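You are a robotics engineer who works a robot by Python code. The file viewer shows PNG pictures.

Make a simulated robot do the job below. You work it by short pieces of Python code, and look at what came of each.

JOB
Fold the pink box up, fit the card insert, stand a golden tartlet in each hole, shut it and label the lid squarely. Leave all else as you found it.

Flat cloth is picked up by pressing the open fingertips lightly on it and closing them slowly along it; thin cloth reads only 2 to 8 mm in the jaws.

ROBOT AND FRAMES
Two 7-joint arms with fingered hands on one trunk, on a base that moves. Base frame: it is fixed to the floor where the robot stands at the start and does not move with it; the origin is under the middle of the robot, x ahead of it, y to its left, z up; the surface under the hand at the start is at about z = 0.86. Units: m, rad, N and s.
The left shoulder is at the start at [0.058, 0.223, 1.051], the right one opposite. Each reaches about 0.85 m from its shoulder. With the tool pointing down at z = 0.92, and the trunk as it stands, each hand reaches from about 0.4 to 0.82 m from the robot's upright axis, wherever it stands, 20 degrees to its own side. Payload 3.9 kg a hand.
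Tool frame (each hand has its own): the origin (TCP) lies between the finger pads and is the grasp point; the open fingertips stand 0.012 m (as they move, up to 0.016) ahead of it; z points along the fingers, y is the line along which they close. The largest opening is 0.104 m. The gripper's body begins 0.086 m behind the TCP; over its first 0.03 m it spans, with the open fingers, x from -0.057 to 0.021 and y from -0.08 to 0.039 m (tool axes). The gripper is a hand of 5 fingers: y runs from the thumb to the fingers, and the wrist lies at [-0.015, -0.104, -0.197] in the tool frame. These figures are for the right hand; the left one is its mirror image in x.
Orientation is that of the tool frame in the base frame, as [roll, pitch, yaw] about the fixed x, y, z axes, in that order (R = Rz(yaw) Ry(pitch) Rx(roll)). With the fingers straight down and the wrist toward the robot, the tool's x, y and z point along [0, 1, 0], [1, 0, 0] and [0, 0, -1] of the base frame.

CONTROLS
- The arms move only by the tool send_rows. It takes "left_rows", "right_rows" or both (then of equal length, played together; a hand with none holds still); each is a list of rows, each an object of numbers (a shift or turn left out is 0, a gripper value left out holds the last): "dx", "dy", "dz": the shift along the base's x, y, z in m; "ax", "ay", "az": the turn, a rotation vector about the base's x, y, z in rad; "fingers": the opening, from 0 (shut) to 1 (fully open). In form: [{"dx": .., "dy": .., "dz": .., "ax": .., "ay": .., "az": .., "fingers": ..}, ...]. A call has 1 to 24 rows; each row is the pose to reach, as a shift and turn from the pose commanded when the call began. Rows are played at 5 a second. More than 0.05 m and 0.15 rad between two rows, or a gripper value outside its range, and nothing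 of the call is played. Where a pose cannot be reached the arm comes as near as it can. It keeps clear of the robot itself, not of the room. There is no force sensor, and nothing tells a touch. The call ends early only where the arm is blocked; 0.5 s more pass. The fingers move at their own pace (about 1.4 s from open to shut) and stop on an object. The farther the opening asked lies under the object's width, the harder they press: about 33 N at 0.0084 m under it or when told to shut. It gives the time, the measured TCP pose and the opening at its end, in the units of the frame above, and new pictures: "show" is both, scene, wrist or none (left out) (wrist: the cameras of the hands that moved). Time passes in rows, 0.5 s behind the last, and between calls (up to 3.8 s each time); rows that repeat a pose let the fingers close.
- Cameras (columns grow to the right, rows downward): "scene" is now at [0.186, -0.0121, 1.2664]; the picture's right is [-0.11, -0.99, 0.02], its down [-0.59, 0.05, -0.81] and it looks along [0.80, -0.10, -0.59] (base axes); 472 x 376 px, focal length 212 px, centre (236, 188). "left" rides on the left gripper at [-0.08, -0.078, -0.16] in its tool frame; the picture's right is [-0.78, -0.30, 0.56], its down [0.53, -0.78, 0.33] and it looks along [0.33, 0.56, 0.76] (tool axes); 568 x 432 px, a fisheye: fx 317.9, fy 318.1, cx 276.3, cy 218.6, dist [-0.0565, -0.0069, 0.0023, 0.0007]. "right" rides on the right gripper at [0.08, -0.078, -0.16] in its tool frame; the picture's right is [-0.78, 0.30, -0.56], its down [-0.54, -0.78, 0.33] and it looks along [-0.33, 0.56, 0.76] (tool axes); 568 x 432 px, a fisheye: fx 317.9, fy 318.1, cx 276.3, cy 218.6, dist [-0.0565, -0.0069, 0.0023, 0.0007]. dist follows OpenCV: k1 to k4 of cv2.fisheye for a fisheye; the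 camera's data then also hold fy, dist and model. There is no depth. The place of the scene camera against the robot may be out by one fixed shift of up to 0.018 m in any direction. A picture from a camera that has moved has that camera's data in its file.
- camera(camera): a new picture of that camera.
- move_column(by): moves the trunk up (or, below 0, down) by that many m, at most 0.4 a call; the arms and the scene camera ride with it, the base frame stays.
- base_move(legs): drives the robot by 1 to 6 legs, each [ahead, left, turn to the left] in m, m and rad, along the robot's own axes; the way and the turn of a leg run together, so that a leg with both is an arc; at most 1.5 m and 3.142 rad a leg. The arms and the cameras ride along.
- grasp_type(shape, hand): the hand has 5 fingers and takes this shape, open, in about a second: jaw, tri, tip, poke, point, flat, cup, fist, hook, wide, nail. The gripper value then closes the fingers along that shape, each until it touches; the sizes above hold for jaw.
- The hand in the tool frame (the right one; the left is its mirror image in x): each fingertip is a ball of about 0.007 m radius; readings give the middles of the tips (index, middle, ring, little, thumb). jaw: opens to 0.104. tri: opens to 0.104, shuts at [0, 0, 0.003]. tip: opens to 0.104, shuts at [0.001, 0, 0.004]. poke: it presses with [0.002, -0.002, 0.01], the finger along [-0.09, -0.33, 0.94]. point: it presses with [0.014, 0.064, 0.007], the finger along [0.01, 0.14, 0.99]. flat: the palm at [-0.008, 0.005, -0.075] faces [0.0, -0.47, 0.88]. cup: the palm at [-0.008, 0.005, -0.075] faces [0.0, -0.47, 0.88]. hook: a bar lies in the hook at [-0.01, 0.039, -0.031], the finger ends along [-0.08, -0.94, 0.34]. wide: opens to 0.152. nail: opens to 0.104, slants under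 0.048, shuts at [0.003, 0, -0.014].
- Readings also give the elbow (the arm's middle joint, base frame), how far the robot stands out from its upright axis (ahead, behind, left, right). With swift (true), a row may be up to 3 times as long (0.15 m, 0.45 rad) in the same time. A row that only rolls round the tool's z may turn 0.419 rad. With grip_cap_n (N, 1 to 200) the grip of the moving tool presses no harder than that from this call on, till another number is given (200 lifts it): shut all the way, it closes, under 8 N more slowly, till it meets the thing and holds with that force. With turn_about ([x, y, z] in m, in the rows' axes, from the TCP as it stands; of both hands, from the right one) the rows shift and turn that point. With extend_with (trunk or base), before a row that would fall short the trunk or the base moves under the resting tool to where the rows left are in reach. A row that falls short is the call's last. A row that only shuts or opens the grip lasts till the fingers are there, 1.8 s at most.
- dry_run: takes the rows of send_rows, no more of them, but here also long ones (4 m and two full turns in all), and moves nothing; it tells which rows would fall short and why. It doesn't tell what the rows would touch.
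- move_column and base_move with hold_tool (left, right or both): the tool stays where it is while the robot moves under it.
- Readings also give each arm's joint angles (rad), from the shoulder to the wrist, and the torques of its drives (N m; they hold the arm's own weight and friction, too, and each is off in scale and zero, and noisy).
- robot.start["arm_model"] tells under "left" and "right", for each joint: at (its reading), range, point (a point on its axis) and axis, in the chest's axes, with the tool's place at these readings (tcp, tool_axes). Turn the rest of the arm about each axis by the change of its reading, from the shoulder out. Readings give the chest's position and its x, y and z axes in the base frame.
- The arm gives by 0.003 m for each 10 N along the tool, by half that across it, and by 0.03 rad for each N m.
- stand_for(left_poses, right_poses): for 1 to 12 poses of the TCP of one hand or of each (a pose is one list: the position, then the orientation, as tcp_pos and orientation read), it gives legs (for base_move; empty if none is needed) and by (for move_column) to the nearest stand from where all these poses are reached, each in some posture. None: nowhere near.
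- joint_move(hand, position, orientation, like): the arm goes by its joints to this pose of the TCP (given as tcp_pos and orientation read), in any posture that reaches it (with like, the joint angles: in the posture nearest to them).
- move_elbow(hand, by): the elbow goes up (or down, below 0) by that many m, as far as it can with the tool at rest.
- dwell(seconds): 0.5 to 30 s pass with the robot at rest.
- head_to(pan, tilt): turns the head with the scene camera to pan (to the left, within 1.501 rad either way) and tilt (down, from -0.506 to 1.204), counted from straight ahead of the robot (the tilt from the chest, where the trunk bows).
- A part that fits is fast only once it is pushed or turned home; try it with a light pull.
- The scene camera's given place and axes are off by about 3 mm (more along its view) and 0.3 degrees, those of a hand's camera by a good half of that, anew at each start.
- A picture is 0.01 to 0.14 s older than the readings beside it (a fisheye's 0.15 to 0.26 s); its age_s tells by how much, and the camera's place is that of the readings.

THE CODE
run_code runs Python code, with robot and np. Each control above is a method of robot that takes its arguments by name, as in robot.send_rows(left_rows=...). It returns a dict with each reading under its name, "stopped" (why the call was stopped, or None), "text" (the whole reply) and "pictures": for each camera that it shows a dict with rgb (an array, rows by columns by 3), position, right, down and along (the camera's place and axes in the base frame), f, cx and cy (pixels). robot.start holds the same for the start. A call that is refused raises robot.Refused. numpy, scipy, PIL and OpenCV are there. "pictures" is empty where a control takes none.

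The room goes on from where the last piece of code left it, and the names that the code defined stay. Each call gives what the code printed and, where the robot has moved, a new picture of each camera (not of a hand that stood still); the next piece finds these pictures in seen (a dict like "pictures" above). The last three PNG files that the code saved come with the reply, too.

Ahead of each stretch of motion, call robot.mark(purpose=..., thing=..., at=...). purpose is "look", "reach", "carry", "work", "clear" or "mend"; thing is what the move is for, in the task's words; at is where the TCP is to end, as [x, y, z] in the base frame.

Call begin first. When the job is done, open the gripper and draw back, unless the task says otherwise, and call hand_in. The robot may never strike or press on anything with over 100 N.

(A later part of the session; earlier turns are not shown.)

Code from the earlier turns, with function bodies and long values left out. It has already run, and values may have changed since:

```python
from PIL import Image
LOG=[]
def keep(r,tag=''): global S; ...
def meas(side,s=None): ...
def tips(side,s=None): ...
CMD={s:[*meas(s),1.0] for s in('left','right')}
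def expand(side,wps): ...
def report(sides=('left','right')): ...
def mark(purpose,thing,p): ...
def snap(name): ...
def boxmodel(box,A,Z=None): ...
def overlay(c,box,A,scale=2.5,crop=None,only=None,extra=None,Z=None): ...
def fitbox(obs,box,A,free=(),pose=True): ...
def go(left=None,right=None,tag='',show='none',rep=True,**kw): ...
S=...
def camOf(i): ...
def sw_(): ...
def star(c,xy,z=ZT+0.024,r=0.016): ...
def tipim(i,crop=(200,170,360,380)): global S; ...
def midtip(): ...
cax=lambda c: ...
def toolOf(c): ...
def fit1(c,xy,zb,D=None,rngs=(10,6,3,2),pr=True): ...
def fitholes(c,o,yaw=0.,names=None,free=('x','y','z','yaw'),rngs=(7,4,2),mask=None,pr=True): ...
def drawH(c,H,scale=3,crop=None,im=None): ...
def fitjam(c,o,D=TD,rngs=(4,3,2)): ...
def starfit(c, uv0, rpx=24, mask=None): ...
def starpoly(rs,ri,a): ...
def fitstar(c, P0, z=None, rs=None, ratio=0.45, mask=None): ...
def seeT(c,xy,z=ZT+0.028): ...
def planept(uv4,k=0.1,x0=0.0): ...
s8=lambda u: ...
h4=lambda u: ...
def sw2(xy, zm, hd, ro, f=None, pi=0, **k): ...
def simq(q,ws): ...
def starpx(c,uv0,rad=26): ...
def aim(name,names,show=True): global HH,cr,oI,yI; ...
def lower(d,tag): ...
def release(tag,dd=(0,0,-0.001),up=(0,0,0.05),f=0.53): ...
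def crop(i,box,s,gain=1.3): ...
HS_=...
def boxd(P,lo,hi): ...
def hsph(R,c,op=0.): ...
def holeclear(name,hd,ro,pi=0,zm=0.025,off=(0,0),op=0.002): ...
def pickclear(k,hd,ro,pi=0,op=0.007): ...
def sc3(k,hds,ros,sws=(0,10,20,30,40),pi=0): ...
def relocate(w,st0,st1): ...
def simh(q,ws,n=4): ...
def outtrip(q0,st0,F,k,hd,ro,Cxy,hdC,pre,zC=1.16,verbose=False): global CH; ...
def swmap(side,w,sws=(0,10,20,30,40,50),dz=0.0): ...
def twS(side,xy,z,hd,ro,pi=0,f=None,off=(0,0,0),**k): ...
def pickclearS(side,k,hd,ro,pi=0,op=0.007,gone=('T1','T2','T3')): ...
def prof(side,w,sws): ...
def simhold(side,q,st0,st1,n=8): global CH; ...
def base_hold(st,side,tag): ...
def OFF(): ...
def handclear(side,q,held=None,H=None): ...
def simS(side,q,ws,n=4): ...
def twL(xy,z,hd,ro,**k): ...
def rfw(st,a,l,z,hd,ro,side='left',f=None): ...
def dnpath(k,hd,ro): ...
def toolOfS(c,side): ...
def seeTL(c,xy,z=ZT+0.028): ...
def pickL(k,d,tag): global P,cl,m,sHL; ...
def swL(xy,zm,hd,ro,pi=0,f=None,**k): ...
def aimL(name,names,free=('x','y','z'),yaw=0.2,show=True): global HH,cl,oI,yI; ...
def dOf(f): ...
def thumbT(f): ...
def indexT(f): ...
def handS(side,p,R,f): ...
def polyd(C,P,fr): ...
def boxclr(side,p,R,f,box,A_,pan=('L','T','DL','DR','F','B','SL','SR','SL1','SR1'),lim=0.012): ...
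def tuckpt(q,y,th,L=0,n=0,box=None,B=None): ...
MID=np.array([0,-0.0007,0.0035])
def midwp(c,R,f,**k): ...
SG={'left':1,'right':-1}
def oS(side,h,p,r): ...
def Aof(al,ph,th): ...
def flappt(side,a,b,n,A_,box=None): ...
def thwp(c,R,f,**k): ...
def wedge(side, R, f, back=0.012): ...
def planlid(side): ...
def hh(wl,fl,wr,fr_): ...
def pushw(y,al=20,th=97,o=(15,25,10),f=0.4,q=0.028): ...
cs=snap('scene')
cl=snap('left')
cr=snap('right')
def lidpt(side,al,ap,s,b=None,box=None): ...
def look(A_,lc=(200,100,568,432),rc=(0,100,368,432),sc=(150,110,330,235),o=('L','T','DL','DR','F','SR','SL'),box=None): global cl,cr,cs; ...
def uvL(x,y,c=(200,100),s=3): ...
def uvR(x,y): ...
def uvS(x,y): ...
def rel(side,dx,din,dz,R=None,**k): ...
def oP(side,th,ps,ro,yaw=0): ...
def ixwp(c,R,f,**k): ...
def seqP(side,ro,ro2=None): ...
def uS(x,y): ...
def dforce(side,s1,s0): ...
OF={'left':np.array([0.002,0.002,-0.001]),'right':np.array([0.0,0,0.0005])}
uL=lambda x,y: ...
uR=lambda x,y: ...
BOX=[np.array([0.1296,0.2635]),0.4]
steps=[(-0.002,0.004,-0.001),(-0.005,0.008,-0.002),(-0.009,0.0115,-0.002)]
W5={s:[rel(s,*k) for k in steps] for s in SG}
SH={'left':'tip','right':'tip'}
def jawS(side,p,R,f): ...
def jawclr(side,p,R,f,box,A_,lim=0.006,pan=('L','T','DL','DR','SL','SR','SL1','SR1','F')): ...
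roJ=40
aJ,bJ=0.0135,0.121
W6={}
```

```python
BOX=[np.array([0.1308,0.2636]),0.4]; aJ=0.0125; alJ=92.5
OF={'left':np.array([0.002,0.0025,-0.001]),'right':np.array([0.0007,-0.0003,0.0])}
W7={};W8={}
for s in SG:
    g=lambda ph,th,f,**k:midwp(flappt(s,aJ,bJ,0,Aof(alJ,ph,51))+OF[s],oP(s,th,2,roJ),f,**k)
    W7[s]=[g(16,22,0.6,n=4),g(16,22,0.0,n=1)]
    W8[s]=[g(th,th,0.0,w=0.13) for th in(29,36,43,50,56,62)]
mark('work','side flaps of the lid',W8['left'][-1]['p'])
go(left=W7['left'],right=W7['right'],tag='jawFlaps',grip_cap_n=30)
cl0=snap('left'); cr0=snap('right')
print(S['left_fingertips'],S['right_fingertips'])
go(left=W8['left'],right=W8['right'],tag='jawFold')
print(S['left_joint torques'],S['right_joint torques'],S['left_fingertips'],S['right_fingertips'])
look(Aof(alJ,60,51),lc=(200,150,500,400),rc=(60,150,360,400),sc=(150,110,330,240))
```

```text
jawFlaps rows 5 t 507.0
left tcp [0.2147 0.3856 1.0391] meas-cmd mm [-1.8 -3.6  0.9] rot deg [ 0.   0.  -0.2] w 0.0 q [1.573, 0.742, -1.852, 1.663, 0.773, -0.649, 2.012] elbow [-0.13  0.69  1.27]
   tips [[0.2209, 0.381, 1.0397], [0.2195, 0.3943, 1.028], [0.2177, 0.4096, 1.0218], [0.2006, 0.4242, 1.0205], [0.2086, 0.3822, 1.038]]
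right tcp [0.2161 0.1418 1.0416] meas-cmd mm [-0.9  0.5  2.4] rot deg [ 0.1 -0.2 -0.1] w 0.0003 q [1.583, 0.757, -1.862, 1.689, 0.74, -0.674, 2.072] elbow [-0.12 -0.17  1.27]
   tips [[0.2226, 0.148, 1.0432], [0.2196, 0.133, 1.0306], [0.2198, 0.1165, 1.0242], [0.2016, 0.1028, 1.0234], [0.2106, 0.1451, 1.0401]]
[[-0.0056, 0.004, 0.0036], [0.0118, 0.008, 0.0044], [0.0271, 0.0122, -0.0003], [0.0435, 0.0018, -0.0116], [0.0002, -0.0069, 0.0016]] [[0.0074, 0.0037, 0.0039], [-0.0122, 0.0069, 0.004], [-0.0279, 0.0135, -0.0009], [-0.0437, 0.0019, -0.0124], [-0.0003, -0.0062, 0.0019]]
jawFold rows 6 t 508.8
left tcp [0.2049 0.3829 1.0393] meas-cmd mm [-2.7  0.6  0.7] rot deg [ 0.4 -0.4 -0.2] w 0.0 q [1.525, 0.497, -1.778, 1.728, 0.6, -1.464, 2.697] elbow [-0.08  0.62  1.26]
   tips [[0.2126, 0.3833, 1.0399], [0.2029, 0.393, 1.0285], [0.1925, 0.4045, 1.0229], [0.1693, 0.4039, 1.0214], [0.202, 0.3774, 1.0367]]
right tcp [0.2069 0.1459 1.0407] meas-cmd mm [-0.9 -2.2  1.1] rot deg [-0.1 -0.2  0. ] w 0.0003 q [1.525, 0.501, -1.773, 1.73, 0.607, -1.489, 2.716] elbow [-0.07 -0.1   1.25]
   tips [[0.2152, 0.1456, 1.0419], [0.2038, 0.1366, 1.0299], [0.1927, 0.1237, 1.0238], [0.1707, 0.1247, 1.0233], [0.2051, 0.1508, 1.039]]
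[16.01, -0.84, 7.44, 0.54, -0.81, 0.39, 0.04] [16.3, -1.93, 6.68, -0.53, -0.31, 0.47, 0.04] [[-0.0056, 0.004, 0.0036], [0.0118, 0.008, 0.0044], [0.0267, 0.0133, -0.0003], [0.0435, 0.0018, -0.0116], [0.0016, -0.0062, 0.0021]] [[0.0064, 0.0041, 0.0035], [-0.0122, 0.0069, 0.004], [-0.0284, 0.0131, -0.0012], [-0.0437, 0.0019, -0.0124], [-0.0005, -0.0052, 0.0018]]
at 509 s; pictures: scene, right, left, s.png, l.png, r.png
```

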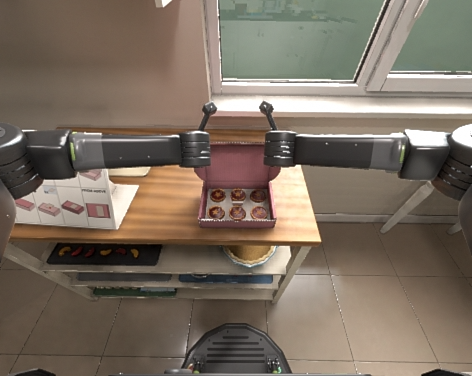

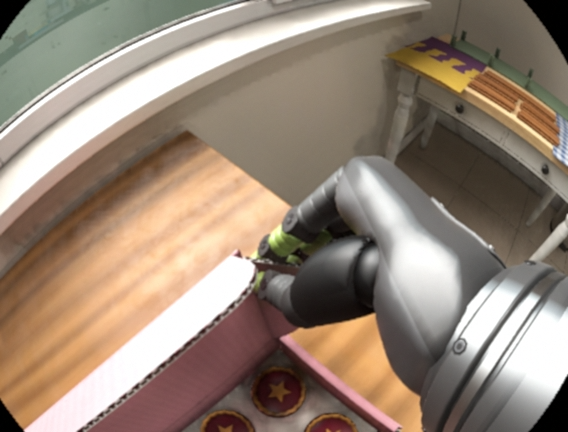

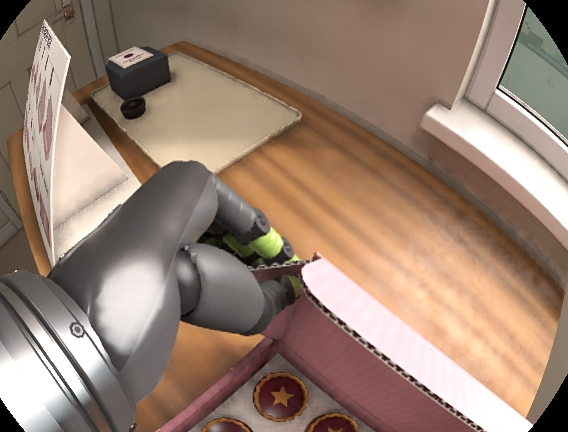

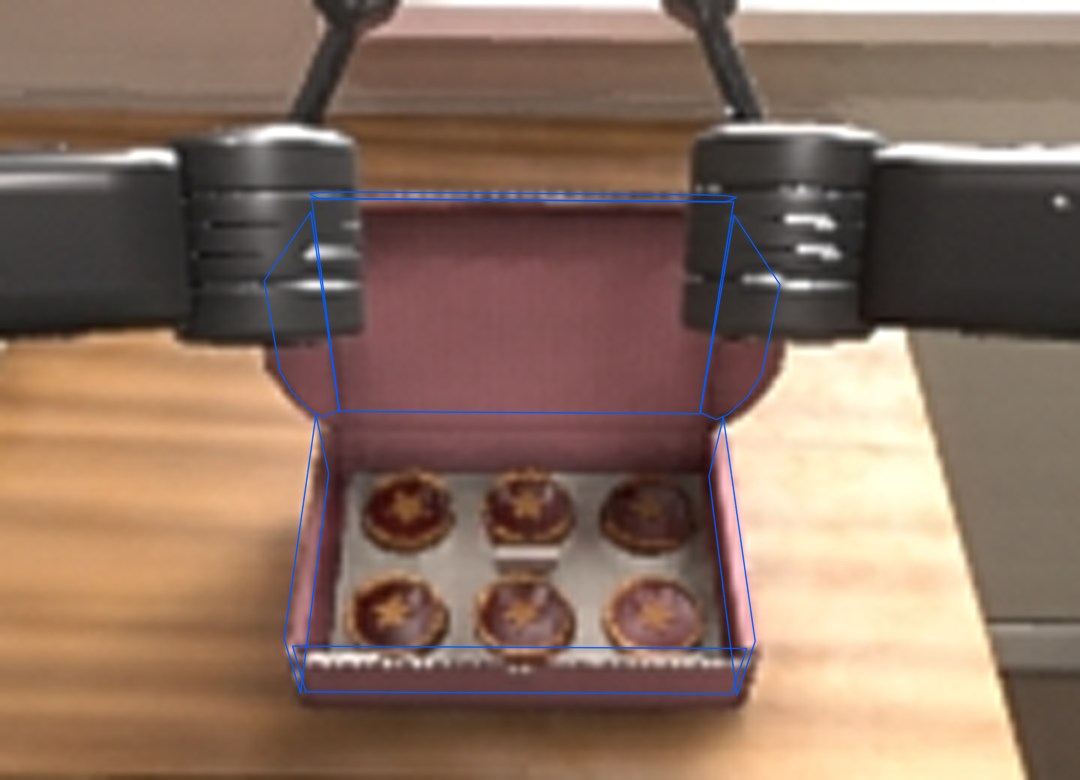

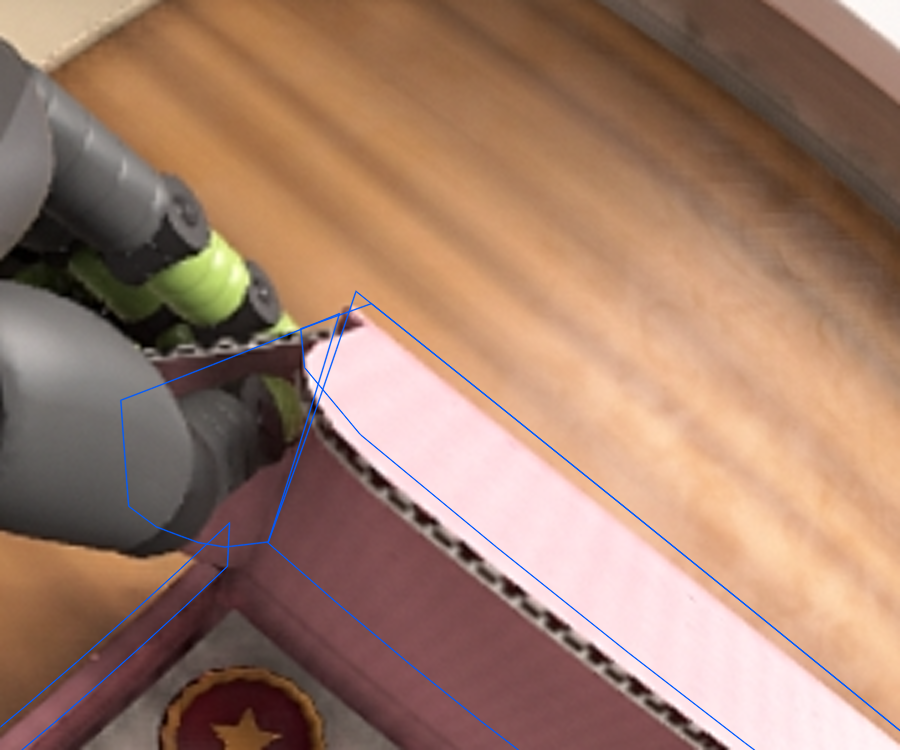

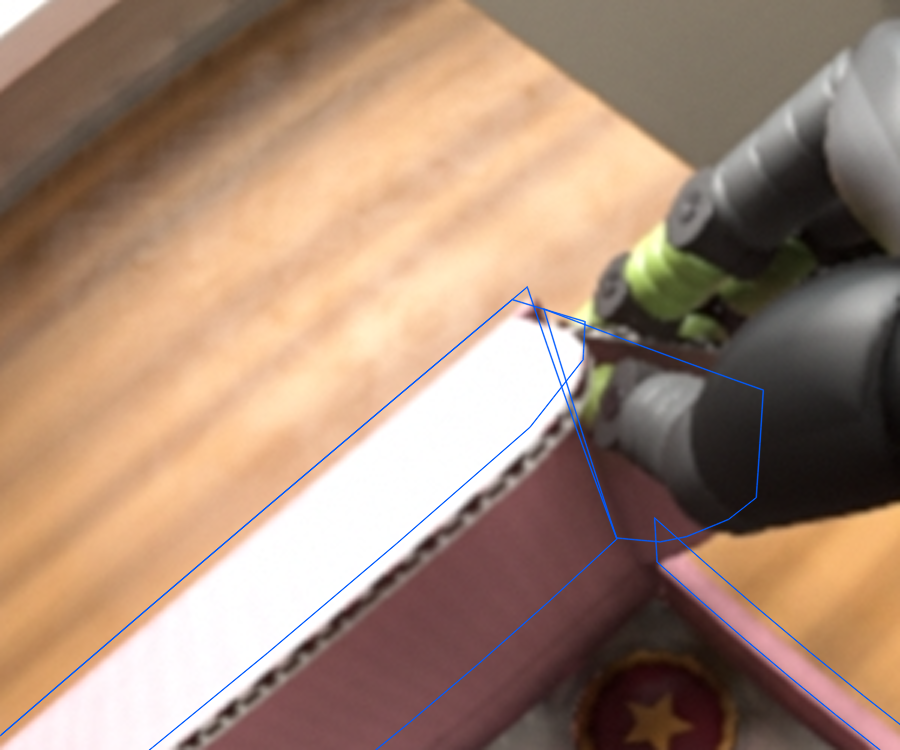

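```python
obs=[(cl,'L',(0.152,0.1082),uL(352,312)),(cl,'DL',(0.002,0.145),uL(328,335)),(cl,'L',(0,0.1082),uL(262,568)),
     (cr,'L',(0.152,-0.1082),uR(532,304)),(cr,'L',(0,-0.1082),uR(628,560)),
     (cs,'F',(0.0535,0.117),uS(294,661)),(cs,'F',(0.0535,-0.117),uS(750,662)),(cs,'F',(0,-0.117),uS(740,705)),(cs,'F',(0,0.117),uS(305,702))]
b1,a1=fitbox(obs,[np.array([0.124,0.263]),0],Aof(94,46,51),free=('L',))
BOX=[np.array(b1[0]),float(b1[1])]
W9={}
for s in SG:
    c=CMD[s][0]+CMD[s][1]@MID; Rn=oP(s,40,2,42); g=flappt(s,0.033,0.121,0,Aof(93,26,51))+OF[s]
    W9[s]=[midwp(c+[0.002,SG[s]*0.005,0.001],oP(s,58,2,40),0.15,n=1,w=0.149),midwp(c+[0.003,SG[s]*0.014,0.006],oP(s,52,2,41),0.3,n=1,w=0.149),midwp(g-0.02*Rn[:,2],Rn,0.55,n=2,w=0.149)]
    for x,ph in zip(expand(s,W9[s]),(32,22,22,22)): print(s,x[0].round(3),jawclr(s,*x,BOX,Aof(93,ph,51),lim=0.008))
    w=W9[s][-1]; print('open',jawclr(s,w['p'],w['R'],1,BOX,Aof(93,22,51),lim=0.025),boxclr(s,w['p'],w['R'],1,BOX,Aof(93,22,51),lim=0.025))
```

```text
fit [array([0.1228, 0.2617]), np.float64(0.7272671494501962)] {'L': 0.9} res [2.2 1.3 3.7 5.4 4.1 0.2 0.5 0.5 0.7]
left [0.21  0.387 1.04 ] {'r-DL': 4.6, 'l-DL': 5.3, 'th-L': -1.5, 'th-T': 5.6, 'th-DL': -3.8}
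left [0.211 0.397 1.045] {'th-L': 4.8, 'th-DL': 0.5}
left [0.2   0.406 1.049] {}
left [0.189 0.415 1.054] {}
open {} {}
right [0.21  0.143 1.041] {'m-DR': 5.7, 'r-DR': -1.0, 'l-DR': 1.8, 'th-L': 0.7, 'th-T': 5.1, 'th-DR': 1.0}
right [0.211 0.134 1.046] {'r-DR': 7.1, 'th-L': 6.1, 'th-DR': 4.9}
right [0.201 0.123 1.05 ] {}
right [0.191 0.112 1.055] {}
open {} {}
at 509 s; pictures: none, as the robot has not moved
```

```python
for s in SG:
    W9[s][0]['p']=W9[s][0]['p']+[-0.003,0,0]; W9[s][1]['p']=W9[s][1]['p']+[-0.005,0,0]
mark('reach','side flaps of the lid',W9['left'][-1]['p'])
go(left=W9['left'],right=W9['right'],tag='relJaw')
for s in SG:
    keep(robot.grasp_type(shape='tip',hand=s),'tip'+s); CMD[s][2]=1.0; SH[s]='tip'
report()
look(Aof(93,22,51),lc=(200,150,500,400),rc=(60,150,360,400),sc=(150,110,330,240))
```

```text
relJaw rows 4 t 510.3
left tcp [0.1853 0.415  1.0556] meas-cmd mm [-3.5 -0.4  1.7] rot deg [-0.  -0.   0.2] w 0.0534 q [1.548, 0.806, -1.785, 1.894, 0.564, -1.037, 2.403] elbow [-0.14  0.71  1.27]
   tips [[0.2167, 0.4327, 1.0548], [0.2076, 0.4421, 1.0448], [0.2019, 0.4554, 1.0359], [0.1874, 0.4686, 1.0365], [0.1586, 0.3902, 1.0547]]
right tcp [0.1901 0.1115 1.0552] meas-cmd mm [-1.  -0.4  0.3] rot deg [ 0.1  0.  -0.1] w 0.0532 q [1.562, 0.815, -1.803, 1.902, 0.562, -1.054, 2.431] elbow [-0.13 -0.19  1.27]
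   tips [[0.2213, 0.0943, 1.0553], [0.2127, 0.0851, 1.0437], [0.2089, 0.0677, 1.0361], [0.1918, 0.0569, 1.0345], [0.1634, 0.1366, 1.054]]
left tcp [0.1852 0.4136 1.0547] meas-cmd mm [-3.6 -1.9  0.8] rot deg [-0.  -0.1  0.3] w 0.0966 q [1.548, 0.806, -1.785, 1.895, 0.562, -1.038, 2.403] elbow [-0.14  0.71  1.27]
   tips [[0.2308, 0.449, 1.0523], [0.1582, 0.4398, 1.0846], [0.1446, 0.4505, 1.0809], [0.1361, 0.4597, 1.0775], [0.1399, 0.3735, 1.054]]
right tcp [0.19   0.1117 1.0556] meas-cmd mm [-1.  -0.2  0.7] rot deg [ 0.1 -0.1 -0.2] w 0.0977 q [1.562, 0.815, -1.803, 1.904, 0.562, -1.056, 2.431] elbow [-0.13 -0.19  1.27]
   tips [[0.2357, 0.076, 1.0519], [0.1649, 0.0862, 1.0823], [0.1503, 0.076, 1.0776], [0.1415, 0.0681, 1.0755], [0.1458, 0.1501, 1.0556]]
at 513 s; pictures: scene, right, left, s.png, l.png, r.png
```

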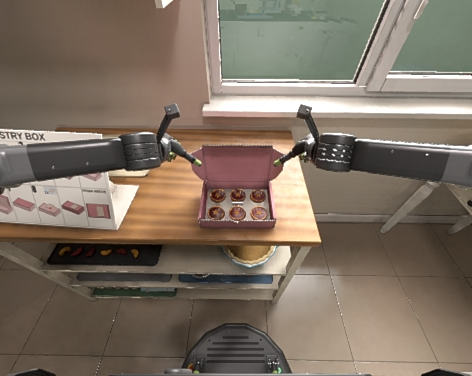

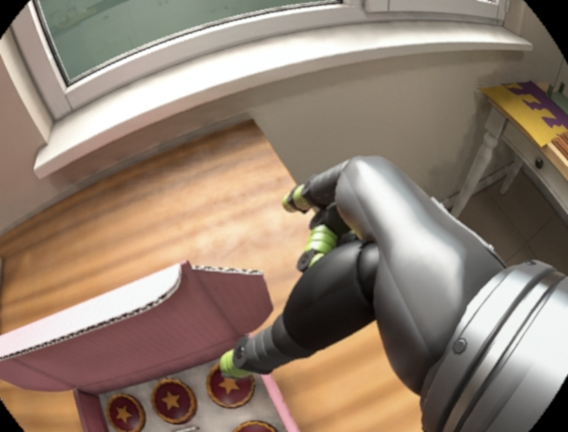

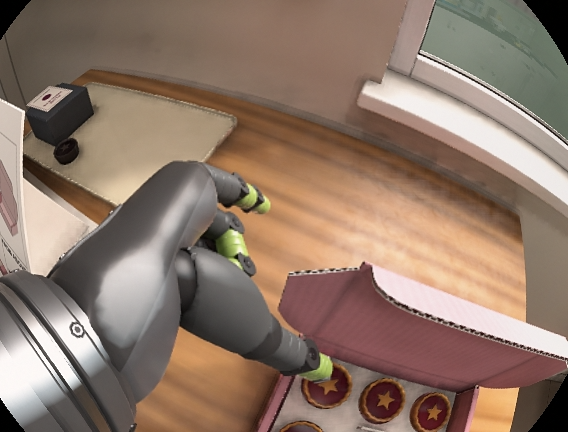

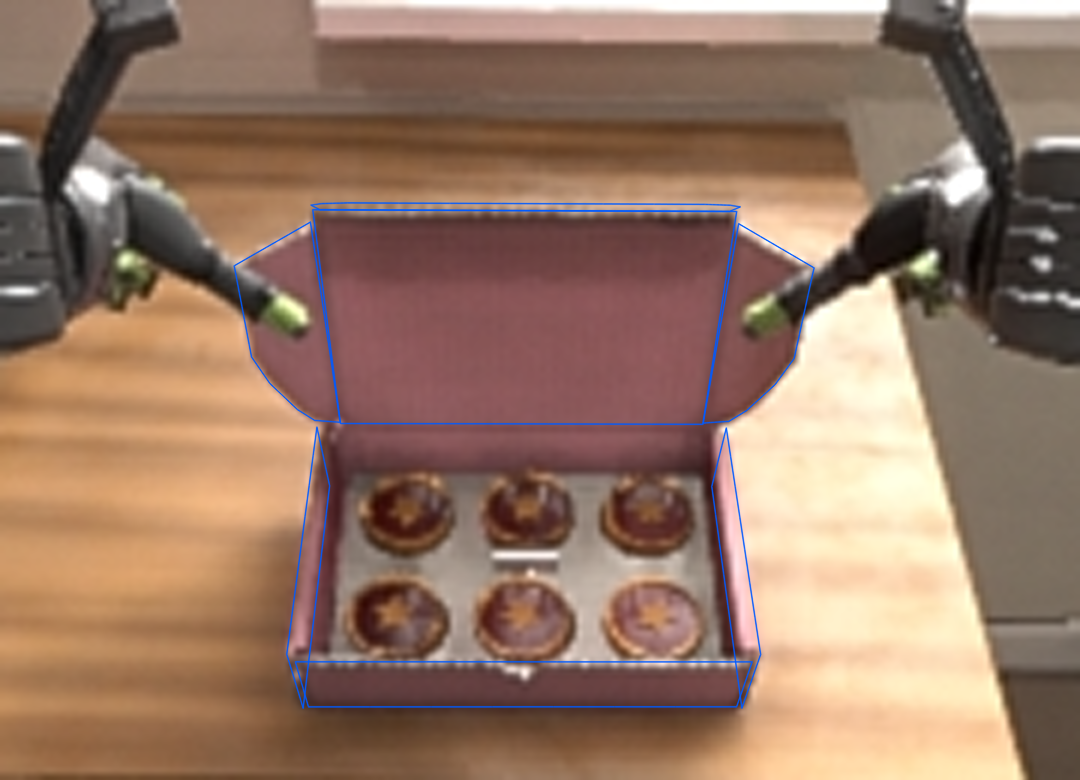

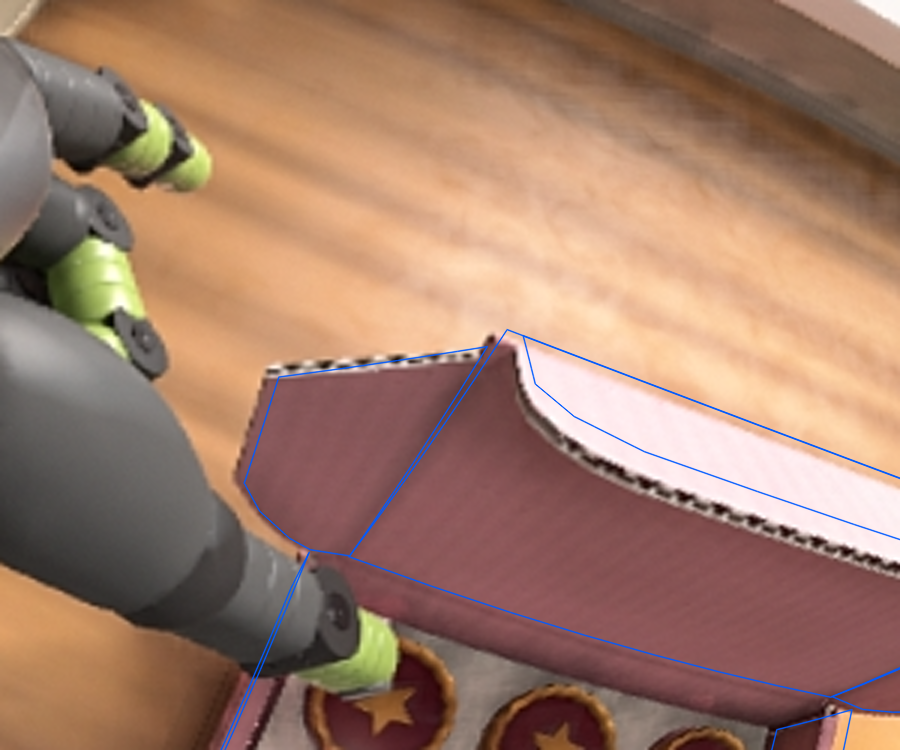

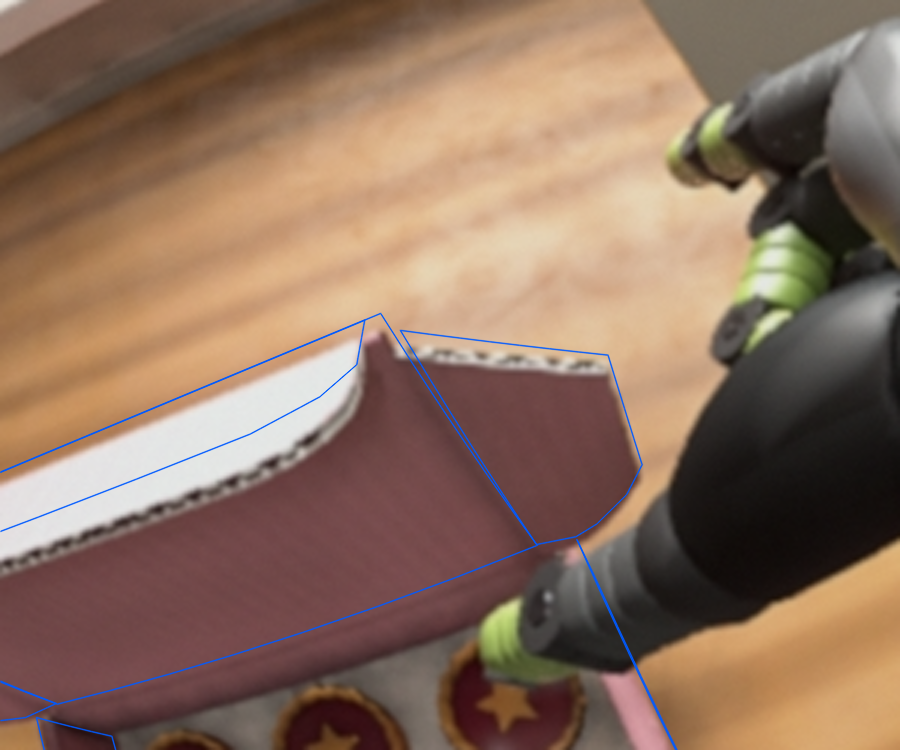

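```python
BOX=[np.array([0.1226,0.2628]),0.5]; aP,bP,alP=0.0305,0.121,92
OF={'left':np.array([0.003,0.002,-0.001]),'right':np.array([0.0005,-0.0003,-0.0005])}
WA={};WB={}
for s in SG:
    g=lambda ph,th,f,e=0,dz=0,**k:midwp(flappt(s,aP,bP,0,Aof(alP,ph,51))+OF[s]+[0,-SG[s]*e,-dz],oP(s,th,2,42),f,**k)
    WA[s]=[g(22,42,0.55,n=4),g(22,42,0.0,n=1)]
    WB[s]=[g(32,46,0.0,0.002,0.001),g(43,49,0.0,0.004,0.0015),g(54,50,0.0,0.005,0.002),g(66,50,0.0,0.005,0.002)]
mark('work','side flaps of the lid',WB['left'][-1]['p'])
go(left=WA['left'],right=WA['right'],tag='pinchFlaps2',grip_cap_n=18)
go(left=WB['left'],right=WB['right'],tag='foldFlaps4')
print(S['left_fingertips'][0],S['left_fingertips'][4],S['right_fingertips'][0],S['right_fingertips'][4])
for s in SG: print(s,dforce(s,LOG[-1][1],LOG[-2][1]))
look(Aof(alP,62,53),lc=(200,150,500,400),rc=(60,150,360,400),sc=(150,110,330,240))
```

```text
pinchFlaps2 rows 5 t 517.4
left tcp [0.1947 0.4024 1.0406] meas-cmd mm [-4.4 -1.8  2.1] rot deg [0.2 0.3 0. ] w 0.0001 q [1.522, 0.738, -1.796, 1.838, 0.536, -1.063, 2.45] elbow [-0.13  0.69  1.26]
   tips [[0.1989, 0.4004, 1.0389], [0.1655, 0.4307, 1.0746], [0.1505, 0.4412, 1.0705], [0.1431, 0.4493, 1.0678], [0.1888, 0.3955, 1.0379]]
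right tcp [0.1992 0.125  1.0394] meas-cmd mm [0.2 0.6 0.4] rot deg [0.2 0.2 0.2] w 0.0 q [1.517, 0.747, -1.798, 1.848, 0.524, -1.082, 2.48] elbow [-0.12 -0.17  1.26]
   tips [[0.2031, 0.127, 1.0374], [0.1684, 0.0946, 1.0753], [0.1555, 0.0848, 1.0709], [0.147, 0.0755, 1.068], [0.1924, 0.1312, 1.0374]]
foldFlaps4 rows 4 t 518.8
left tcp [0.1795 0.386  1.0403] meas-cmd mm [-3.   3.   3.3] rot deg [ 0.4 -0.3  0.9] w 0.0001 q [1.487, 0.649, -1.772, 1.887, 0.49, -1.314, 2.616] elbow [-0.11  0.67  1.25]
   tips [[0.185, 0.3866, 1.0383], [0.1441, 0.4134, 1.0792], [0.1298, 0.4224, 1.0749], [0.1184, 0.4278, 1.0699], [0.1784, 0.3778, 1.0384]]
right tcp [0.1824 0.1397 1.0385] meas-cmd mm [ 0.2 -5.7  1. ] rot deg [-0.2  0.1 -0.9] w 0.0 q [1.497, 0.653, -1.784, 1.888, 0.504, -1.332, 2.641] elbow [-0.09 -0.14  1.25]
   tips [[0.1886, 0.14, 1.0364], [0.1472, 0.112, 1.0777], [0.1319, 0.1032, 1.0726], [0.1211, 0.0974, 1.0687], [0.1789, 0.1484, 1.0384]]
[-0.0017, 0.0039, 0.004] [-0.002, -0.007, 0.0043] [0.0025, 0.0038, 0.0048] [0.0019, -0.0089, 0.002]
left [-0.9 -8.7 -2.4]
right [-1.2  9.1 -1.2]
at 519 s; pictures: scene, right, left, s.png, l.png, r.png
```

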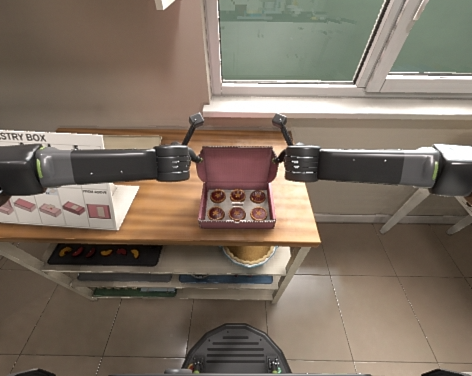

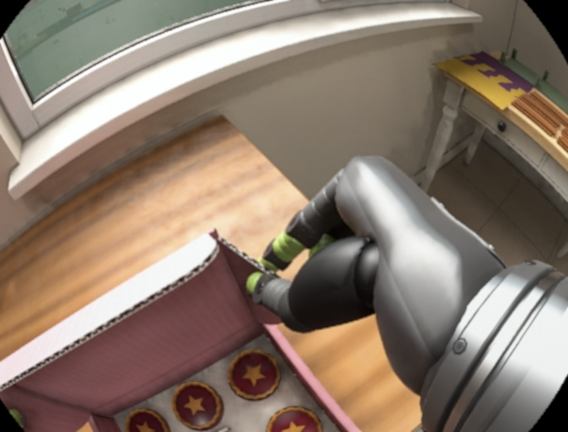

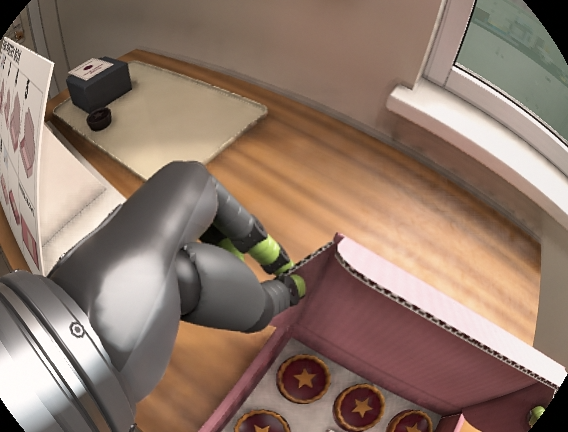

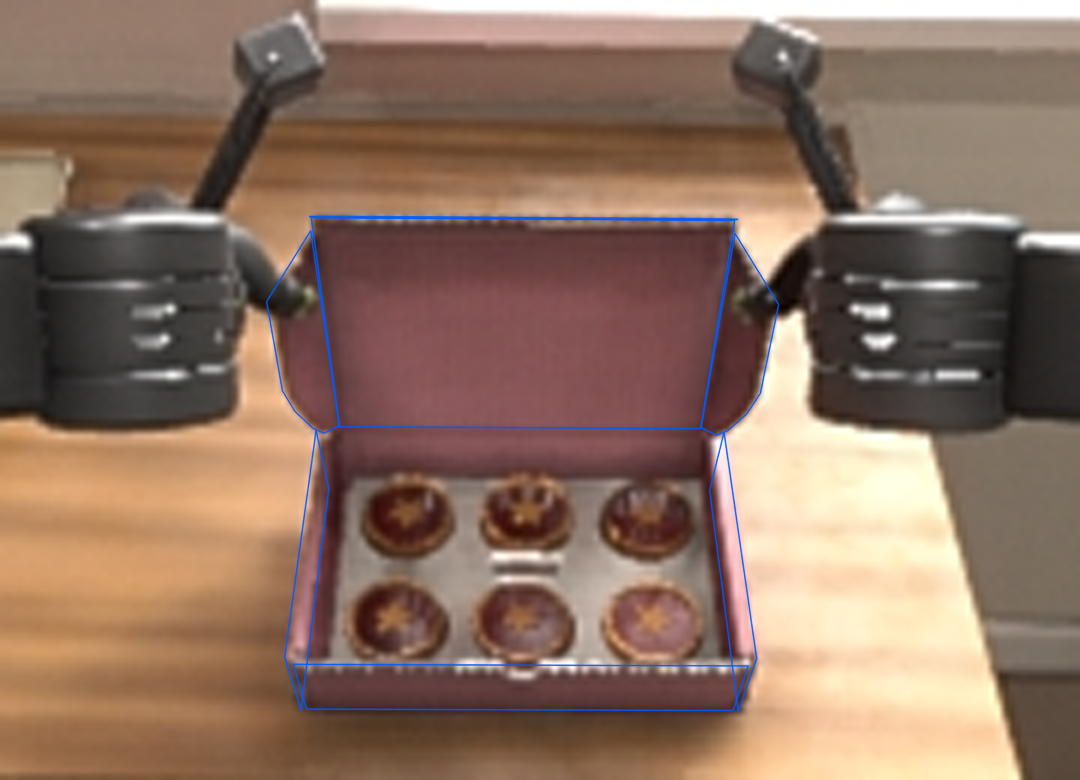

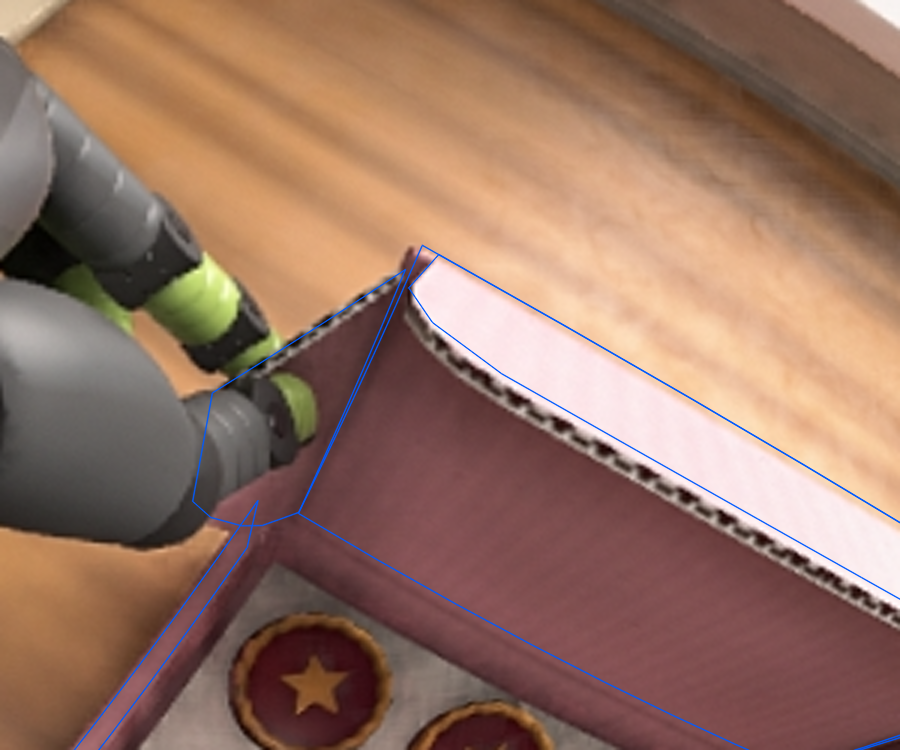

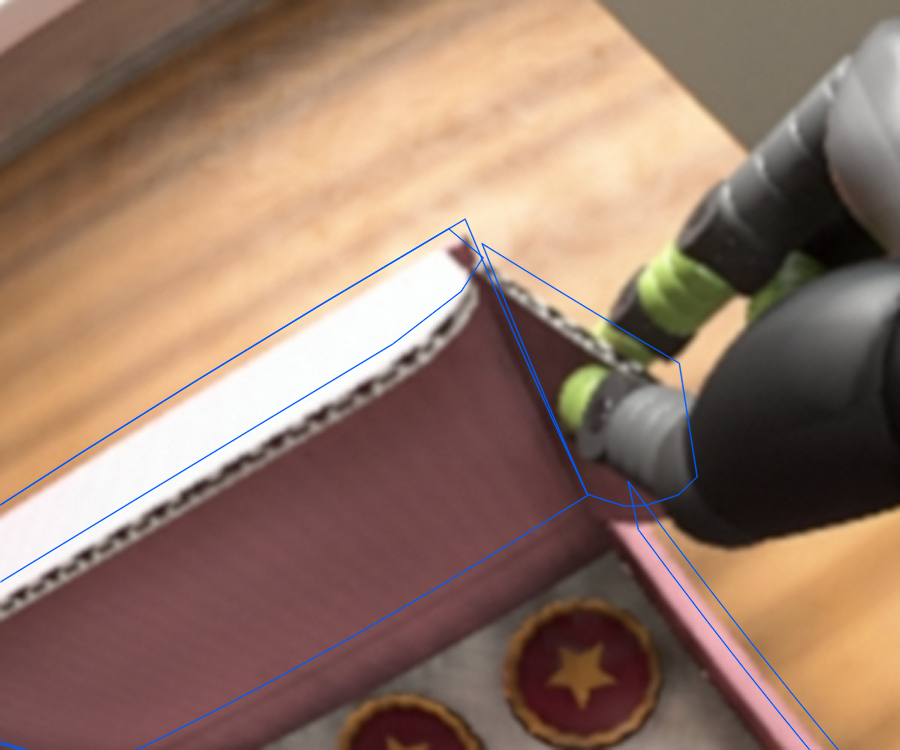

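```python
BOX=[np.array([0.1215,0.2632]),0.4]
OF={'left':np.array([0.003,0.002,-0.001]),'right':np.array([0.0,-0.0003,-0.0005])}
for s in SG:
    P,fr=boxmodel(BOX,Aof(91.5,66,54)); F=fr['DL' if s=='left' else 'DR']; t=tips(s)[0]-F[0]; print(s,np.round([t@F[1],t@F[2],t@F[3]],4))
def ixp(s,al,ph,a,th,ps,f,e=0.006,dz=0.002,ro=42,b=0.1205,**k):
    return ixwp(flappt(s,a,b,-0.0068,Aof(al,ph,54))+OF[s]+[0,-SG[s]*e,-dz],oP(s,th,ps,ro),f,**k)
WC={s:[ixp(s,91,77,0.027,49,2,0.0,e=0.005,n=1),ixp(s,91,85,0.026,46,3,0.12,n=1),ixp(s,90,93,0.025,42,5,0.24,n=1),ixp(s,89,99,0.024,38,8,0.36,n=1),ixp(s,88,102,0.0235,34,11,0.48,n=1)] for s in SG}
for s in SG: print(CMD[s][0].round(4),[x[0].round(4).tolist() for x in expand(s,WC[s])])
mark('work','side flaps of the lid',WC['left'][-1]['p'])
go(left=WC['left'],right=WC['right'],tag='foldFlaps5',grip_cap_n=12)
print(S['left_fingertips'][0],S['left_fingertips'][4],S['right_fingertips'][0],S['right_fingertips'][4])
for s in SG: print(s,dforce(s,LOG[-1][1],LOG[-3][1]))
look(Aof(88,100,54),lc=(200,150,500,400),rc=(60,150,360,400),sc=(150,110,330,240))
```

```text
left [ 0.0258  0.1223 -0.0046]
right [ 0.0243  0.1204 -0.0061]
[0.1825 0.383  1.037 ] [[0.1778, 0.3786, 1.0366], [0.1729, 0.3697, 1.0369], [0.1658, 0.3627, 1.0373], [0.1589, 0.3574, 1.0385], [0.1515, 0.3542, 1.0403]]
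[0.1821 0.1454 1.0375] [[0.1765, 0.1504, 1.0371], [0.1715, 0.1592, 1.0374], [0.1644, 0.1662, 1.0378], [0.1574, 0.1715, 1.039], [0.15, 0.1747, 1.0408]]
foldFlaps5 rows 5 t 521.1
left tcp [0.1477 0.3519 1.0414] meas-cmd mm [-3.8 -2.3  1.1] rot deg [0.3 0.  0.3] w 0.05 q [1.559, 0.698, -1.768, 1.906, 0.763, -1.08, 2.32] elbow [-0.12  0.68  1.27]
   tips [[0.1747, 0.3676, 1.0336], [0.1275, 0.3815, 1.0758], [0.1159, 0.3947, 1.0719], [0.1071, 0.404, 1.0725], [0.1223, 0.3321, 1.044]]
right tcp [0.1486 0.1742 1.0413] meas-cmd mm [-1.4 -0.4  0.5] rot deg [ 0.2  0.1 -0. ] w 0.0503 q [1.569, 0.709, -1.784, 1.925, 0.752, -1.093, 2.361] elbow [-0.11 -0.16  1.27]
   tips [[0.1752, 0.1585, 1.0329], [0.129, 0.145, 1.0751], [0.1173, 0.1323, 1.0716], [0.1085, 0.1224, 1.0709], [0.1221, 0.1942, 1.045]]
[-0.0004, 0.0319, 0.0038] [0.0, -0.0322, 0.003] [-0.0002, 0.0318, 0.0039] [0.0002, -0.0333, 0.0022]
left [-0.6 -2.2 -0.1]
right [ 1.1  2.2 -2.7]
at 521 s; pictures: scene, right, left, s.png, l.png, r.png
```

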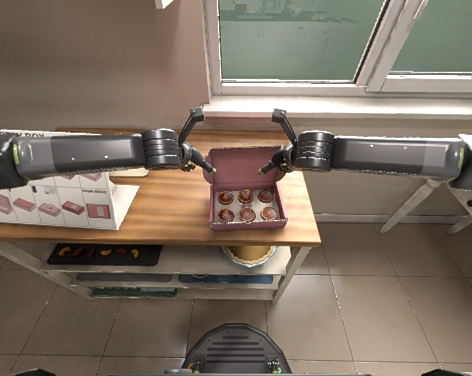

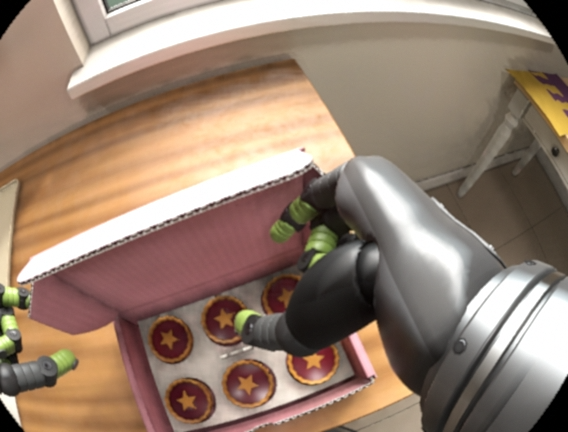

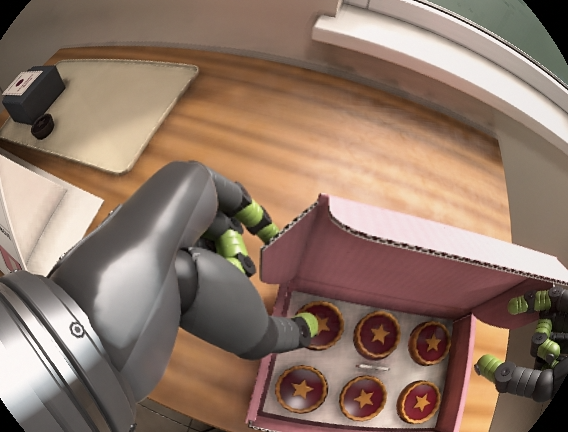

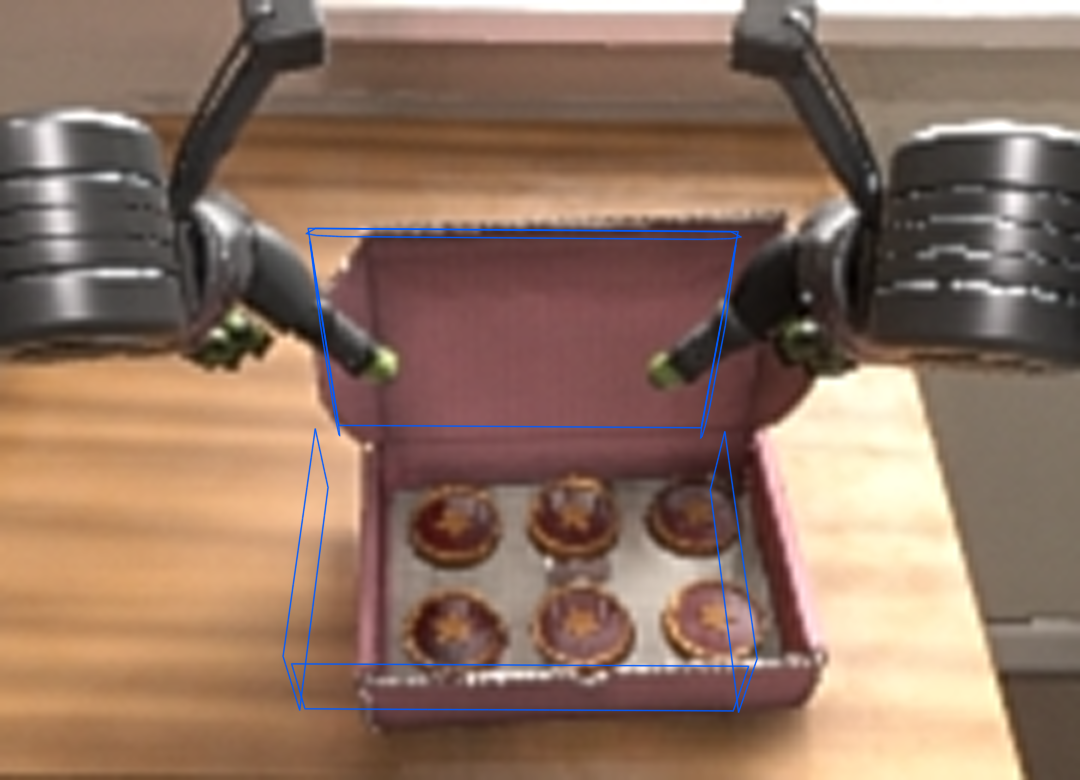

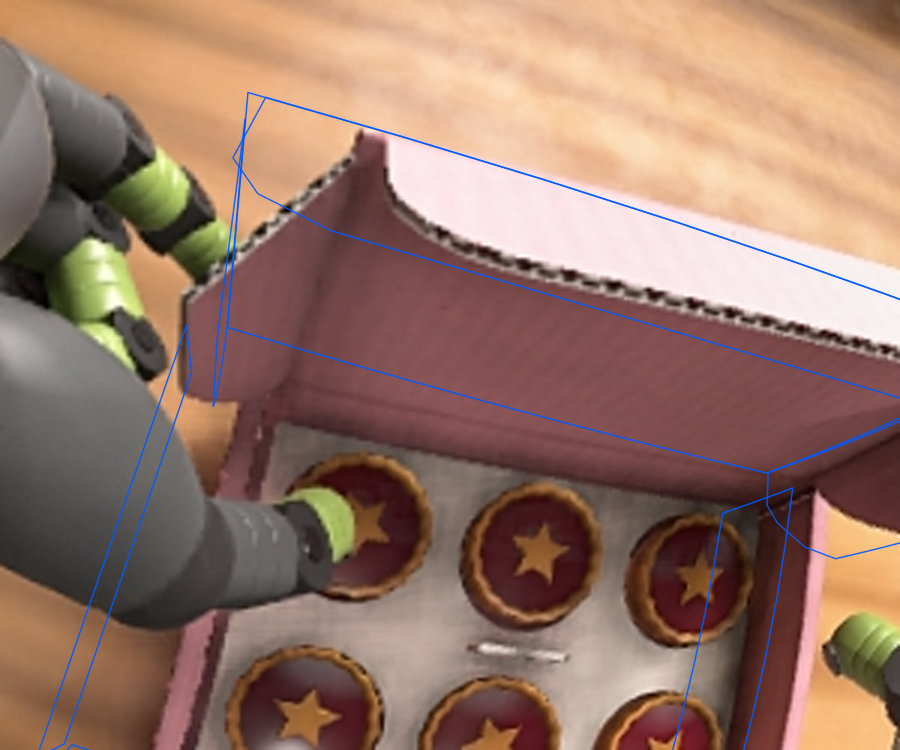

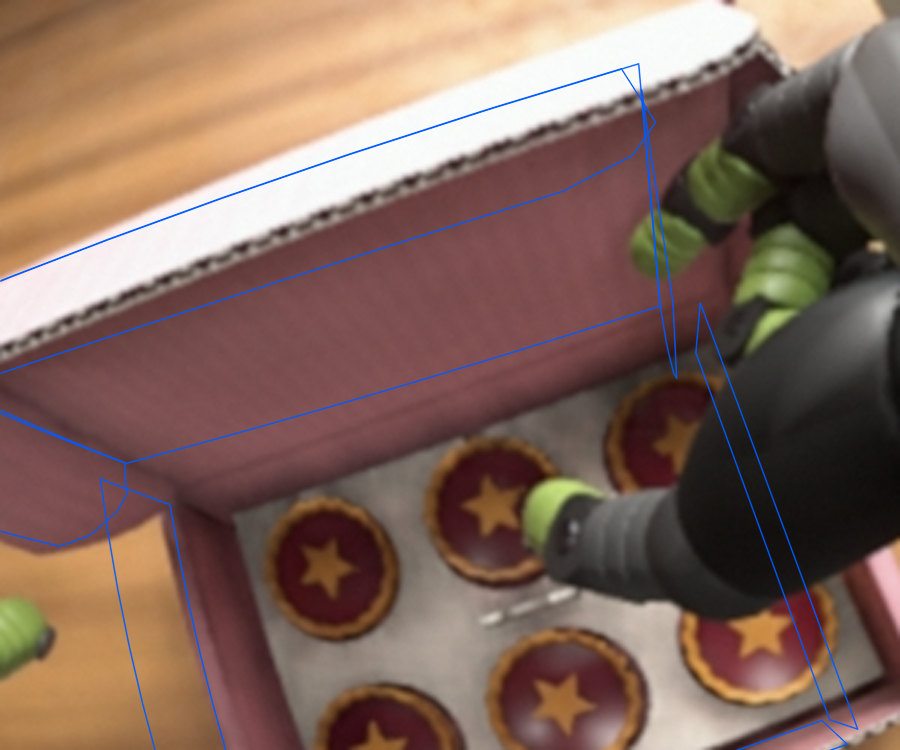

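```python
obs=[(cl,'L',(0.152,0.1082),uL(364,133)),(cl,'DL',(0.0442,0.129),uL(186,296)),(cl,'DL',(0.002,0.145),uL(352,160)),(cl,'DL',(0.0442,0.067),uL(183,385)),(cl,'L',(0,0.1082),uL(283,385)),(cl,'L',(0,-0.1082),uL(800,482)),
     (cr,'L',(0,0.1082),uR(190,498)),(cr,'L',(0.152,0.1082),np.array([22,277])),(cr,'L',(0.152,-0.1082),np.array([303,151])),(cr,'F',(0.0535,-0.117),np.array([371,379])),(cl,'F',(0.0535,0.117),np.array([251,427])),
     (cs,'F',(0.0535,0.117),uS(364,684)),(cs,'F',(0.0535,-0.117),uS(821,660)),(cs,'F',(0,-0.117),uS(808,704)),(cs,'F',(0,0.117),uS(375,727))]
b1,a1=fitbox(obs,[np.array([0.118,0.23]),4],Aof(91,45,54),free=('L','DL','B'))
o=('L','T','DL','DR','F','SR','SL')
Image.fromarray(overlay(cs,b1,a1,scale=6,crop=(150,110,330,240),only=o)).save('s.png')
Image.fromarray(overlay(cl,b1,a1,scale=3,crop=(200,150,568,432),only=o)).save('l.png')
Image.fromarray(overlay(cr,b1,a1,scale=3,crop=(0,120,400,432),only=o)).save('r.png')
for s in SG: print(s,boxclr(s,*meas(s),0.48,b1,a1))
```

```text
fit [array([0.1194, 0.2329]), np.float64(4.143421275302812)] {'L': -2.4, 'DL': 48.0, 'B': 90.0} res [ 1.   3.1  0.2  3.2  1.1  4.4  5.2 20.8  4.3  2.6  2.7  0.9  1.   2.1  1.2]
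left {'idx-DL': -4.1, 'curl-DL': 7.3}
right {'idx-T': 6.6}
at 521 s; pictures: s.png, l.png, r.png
```

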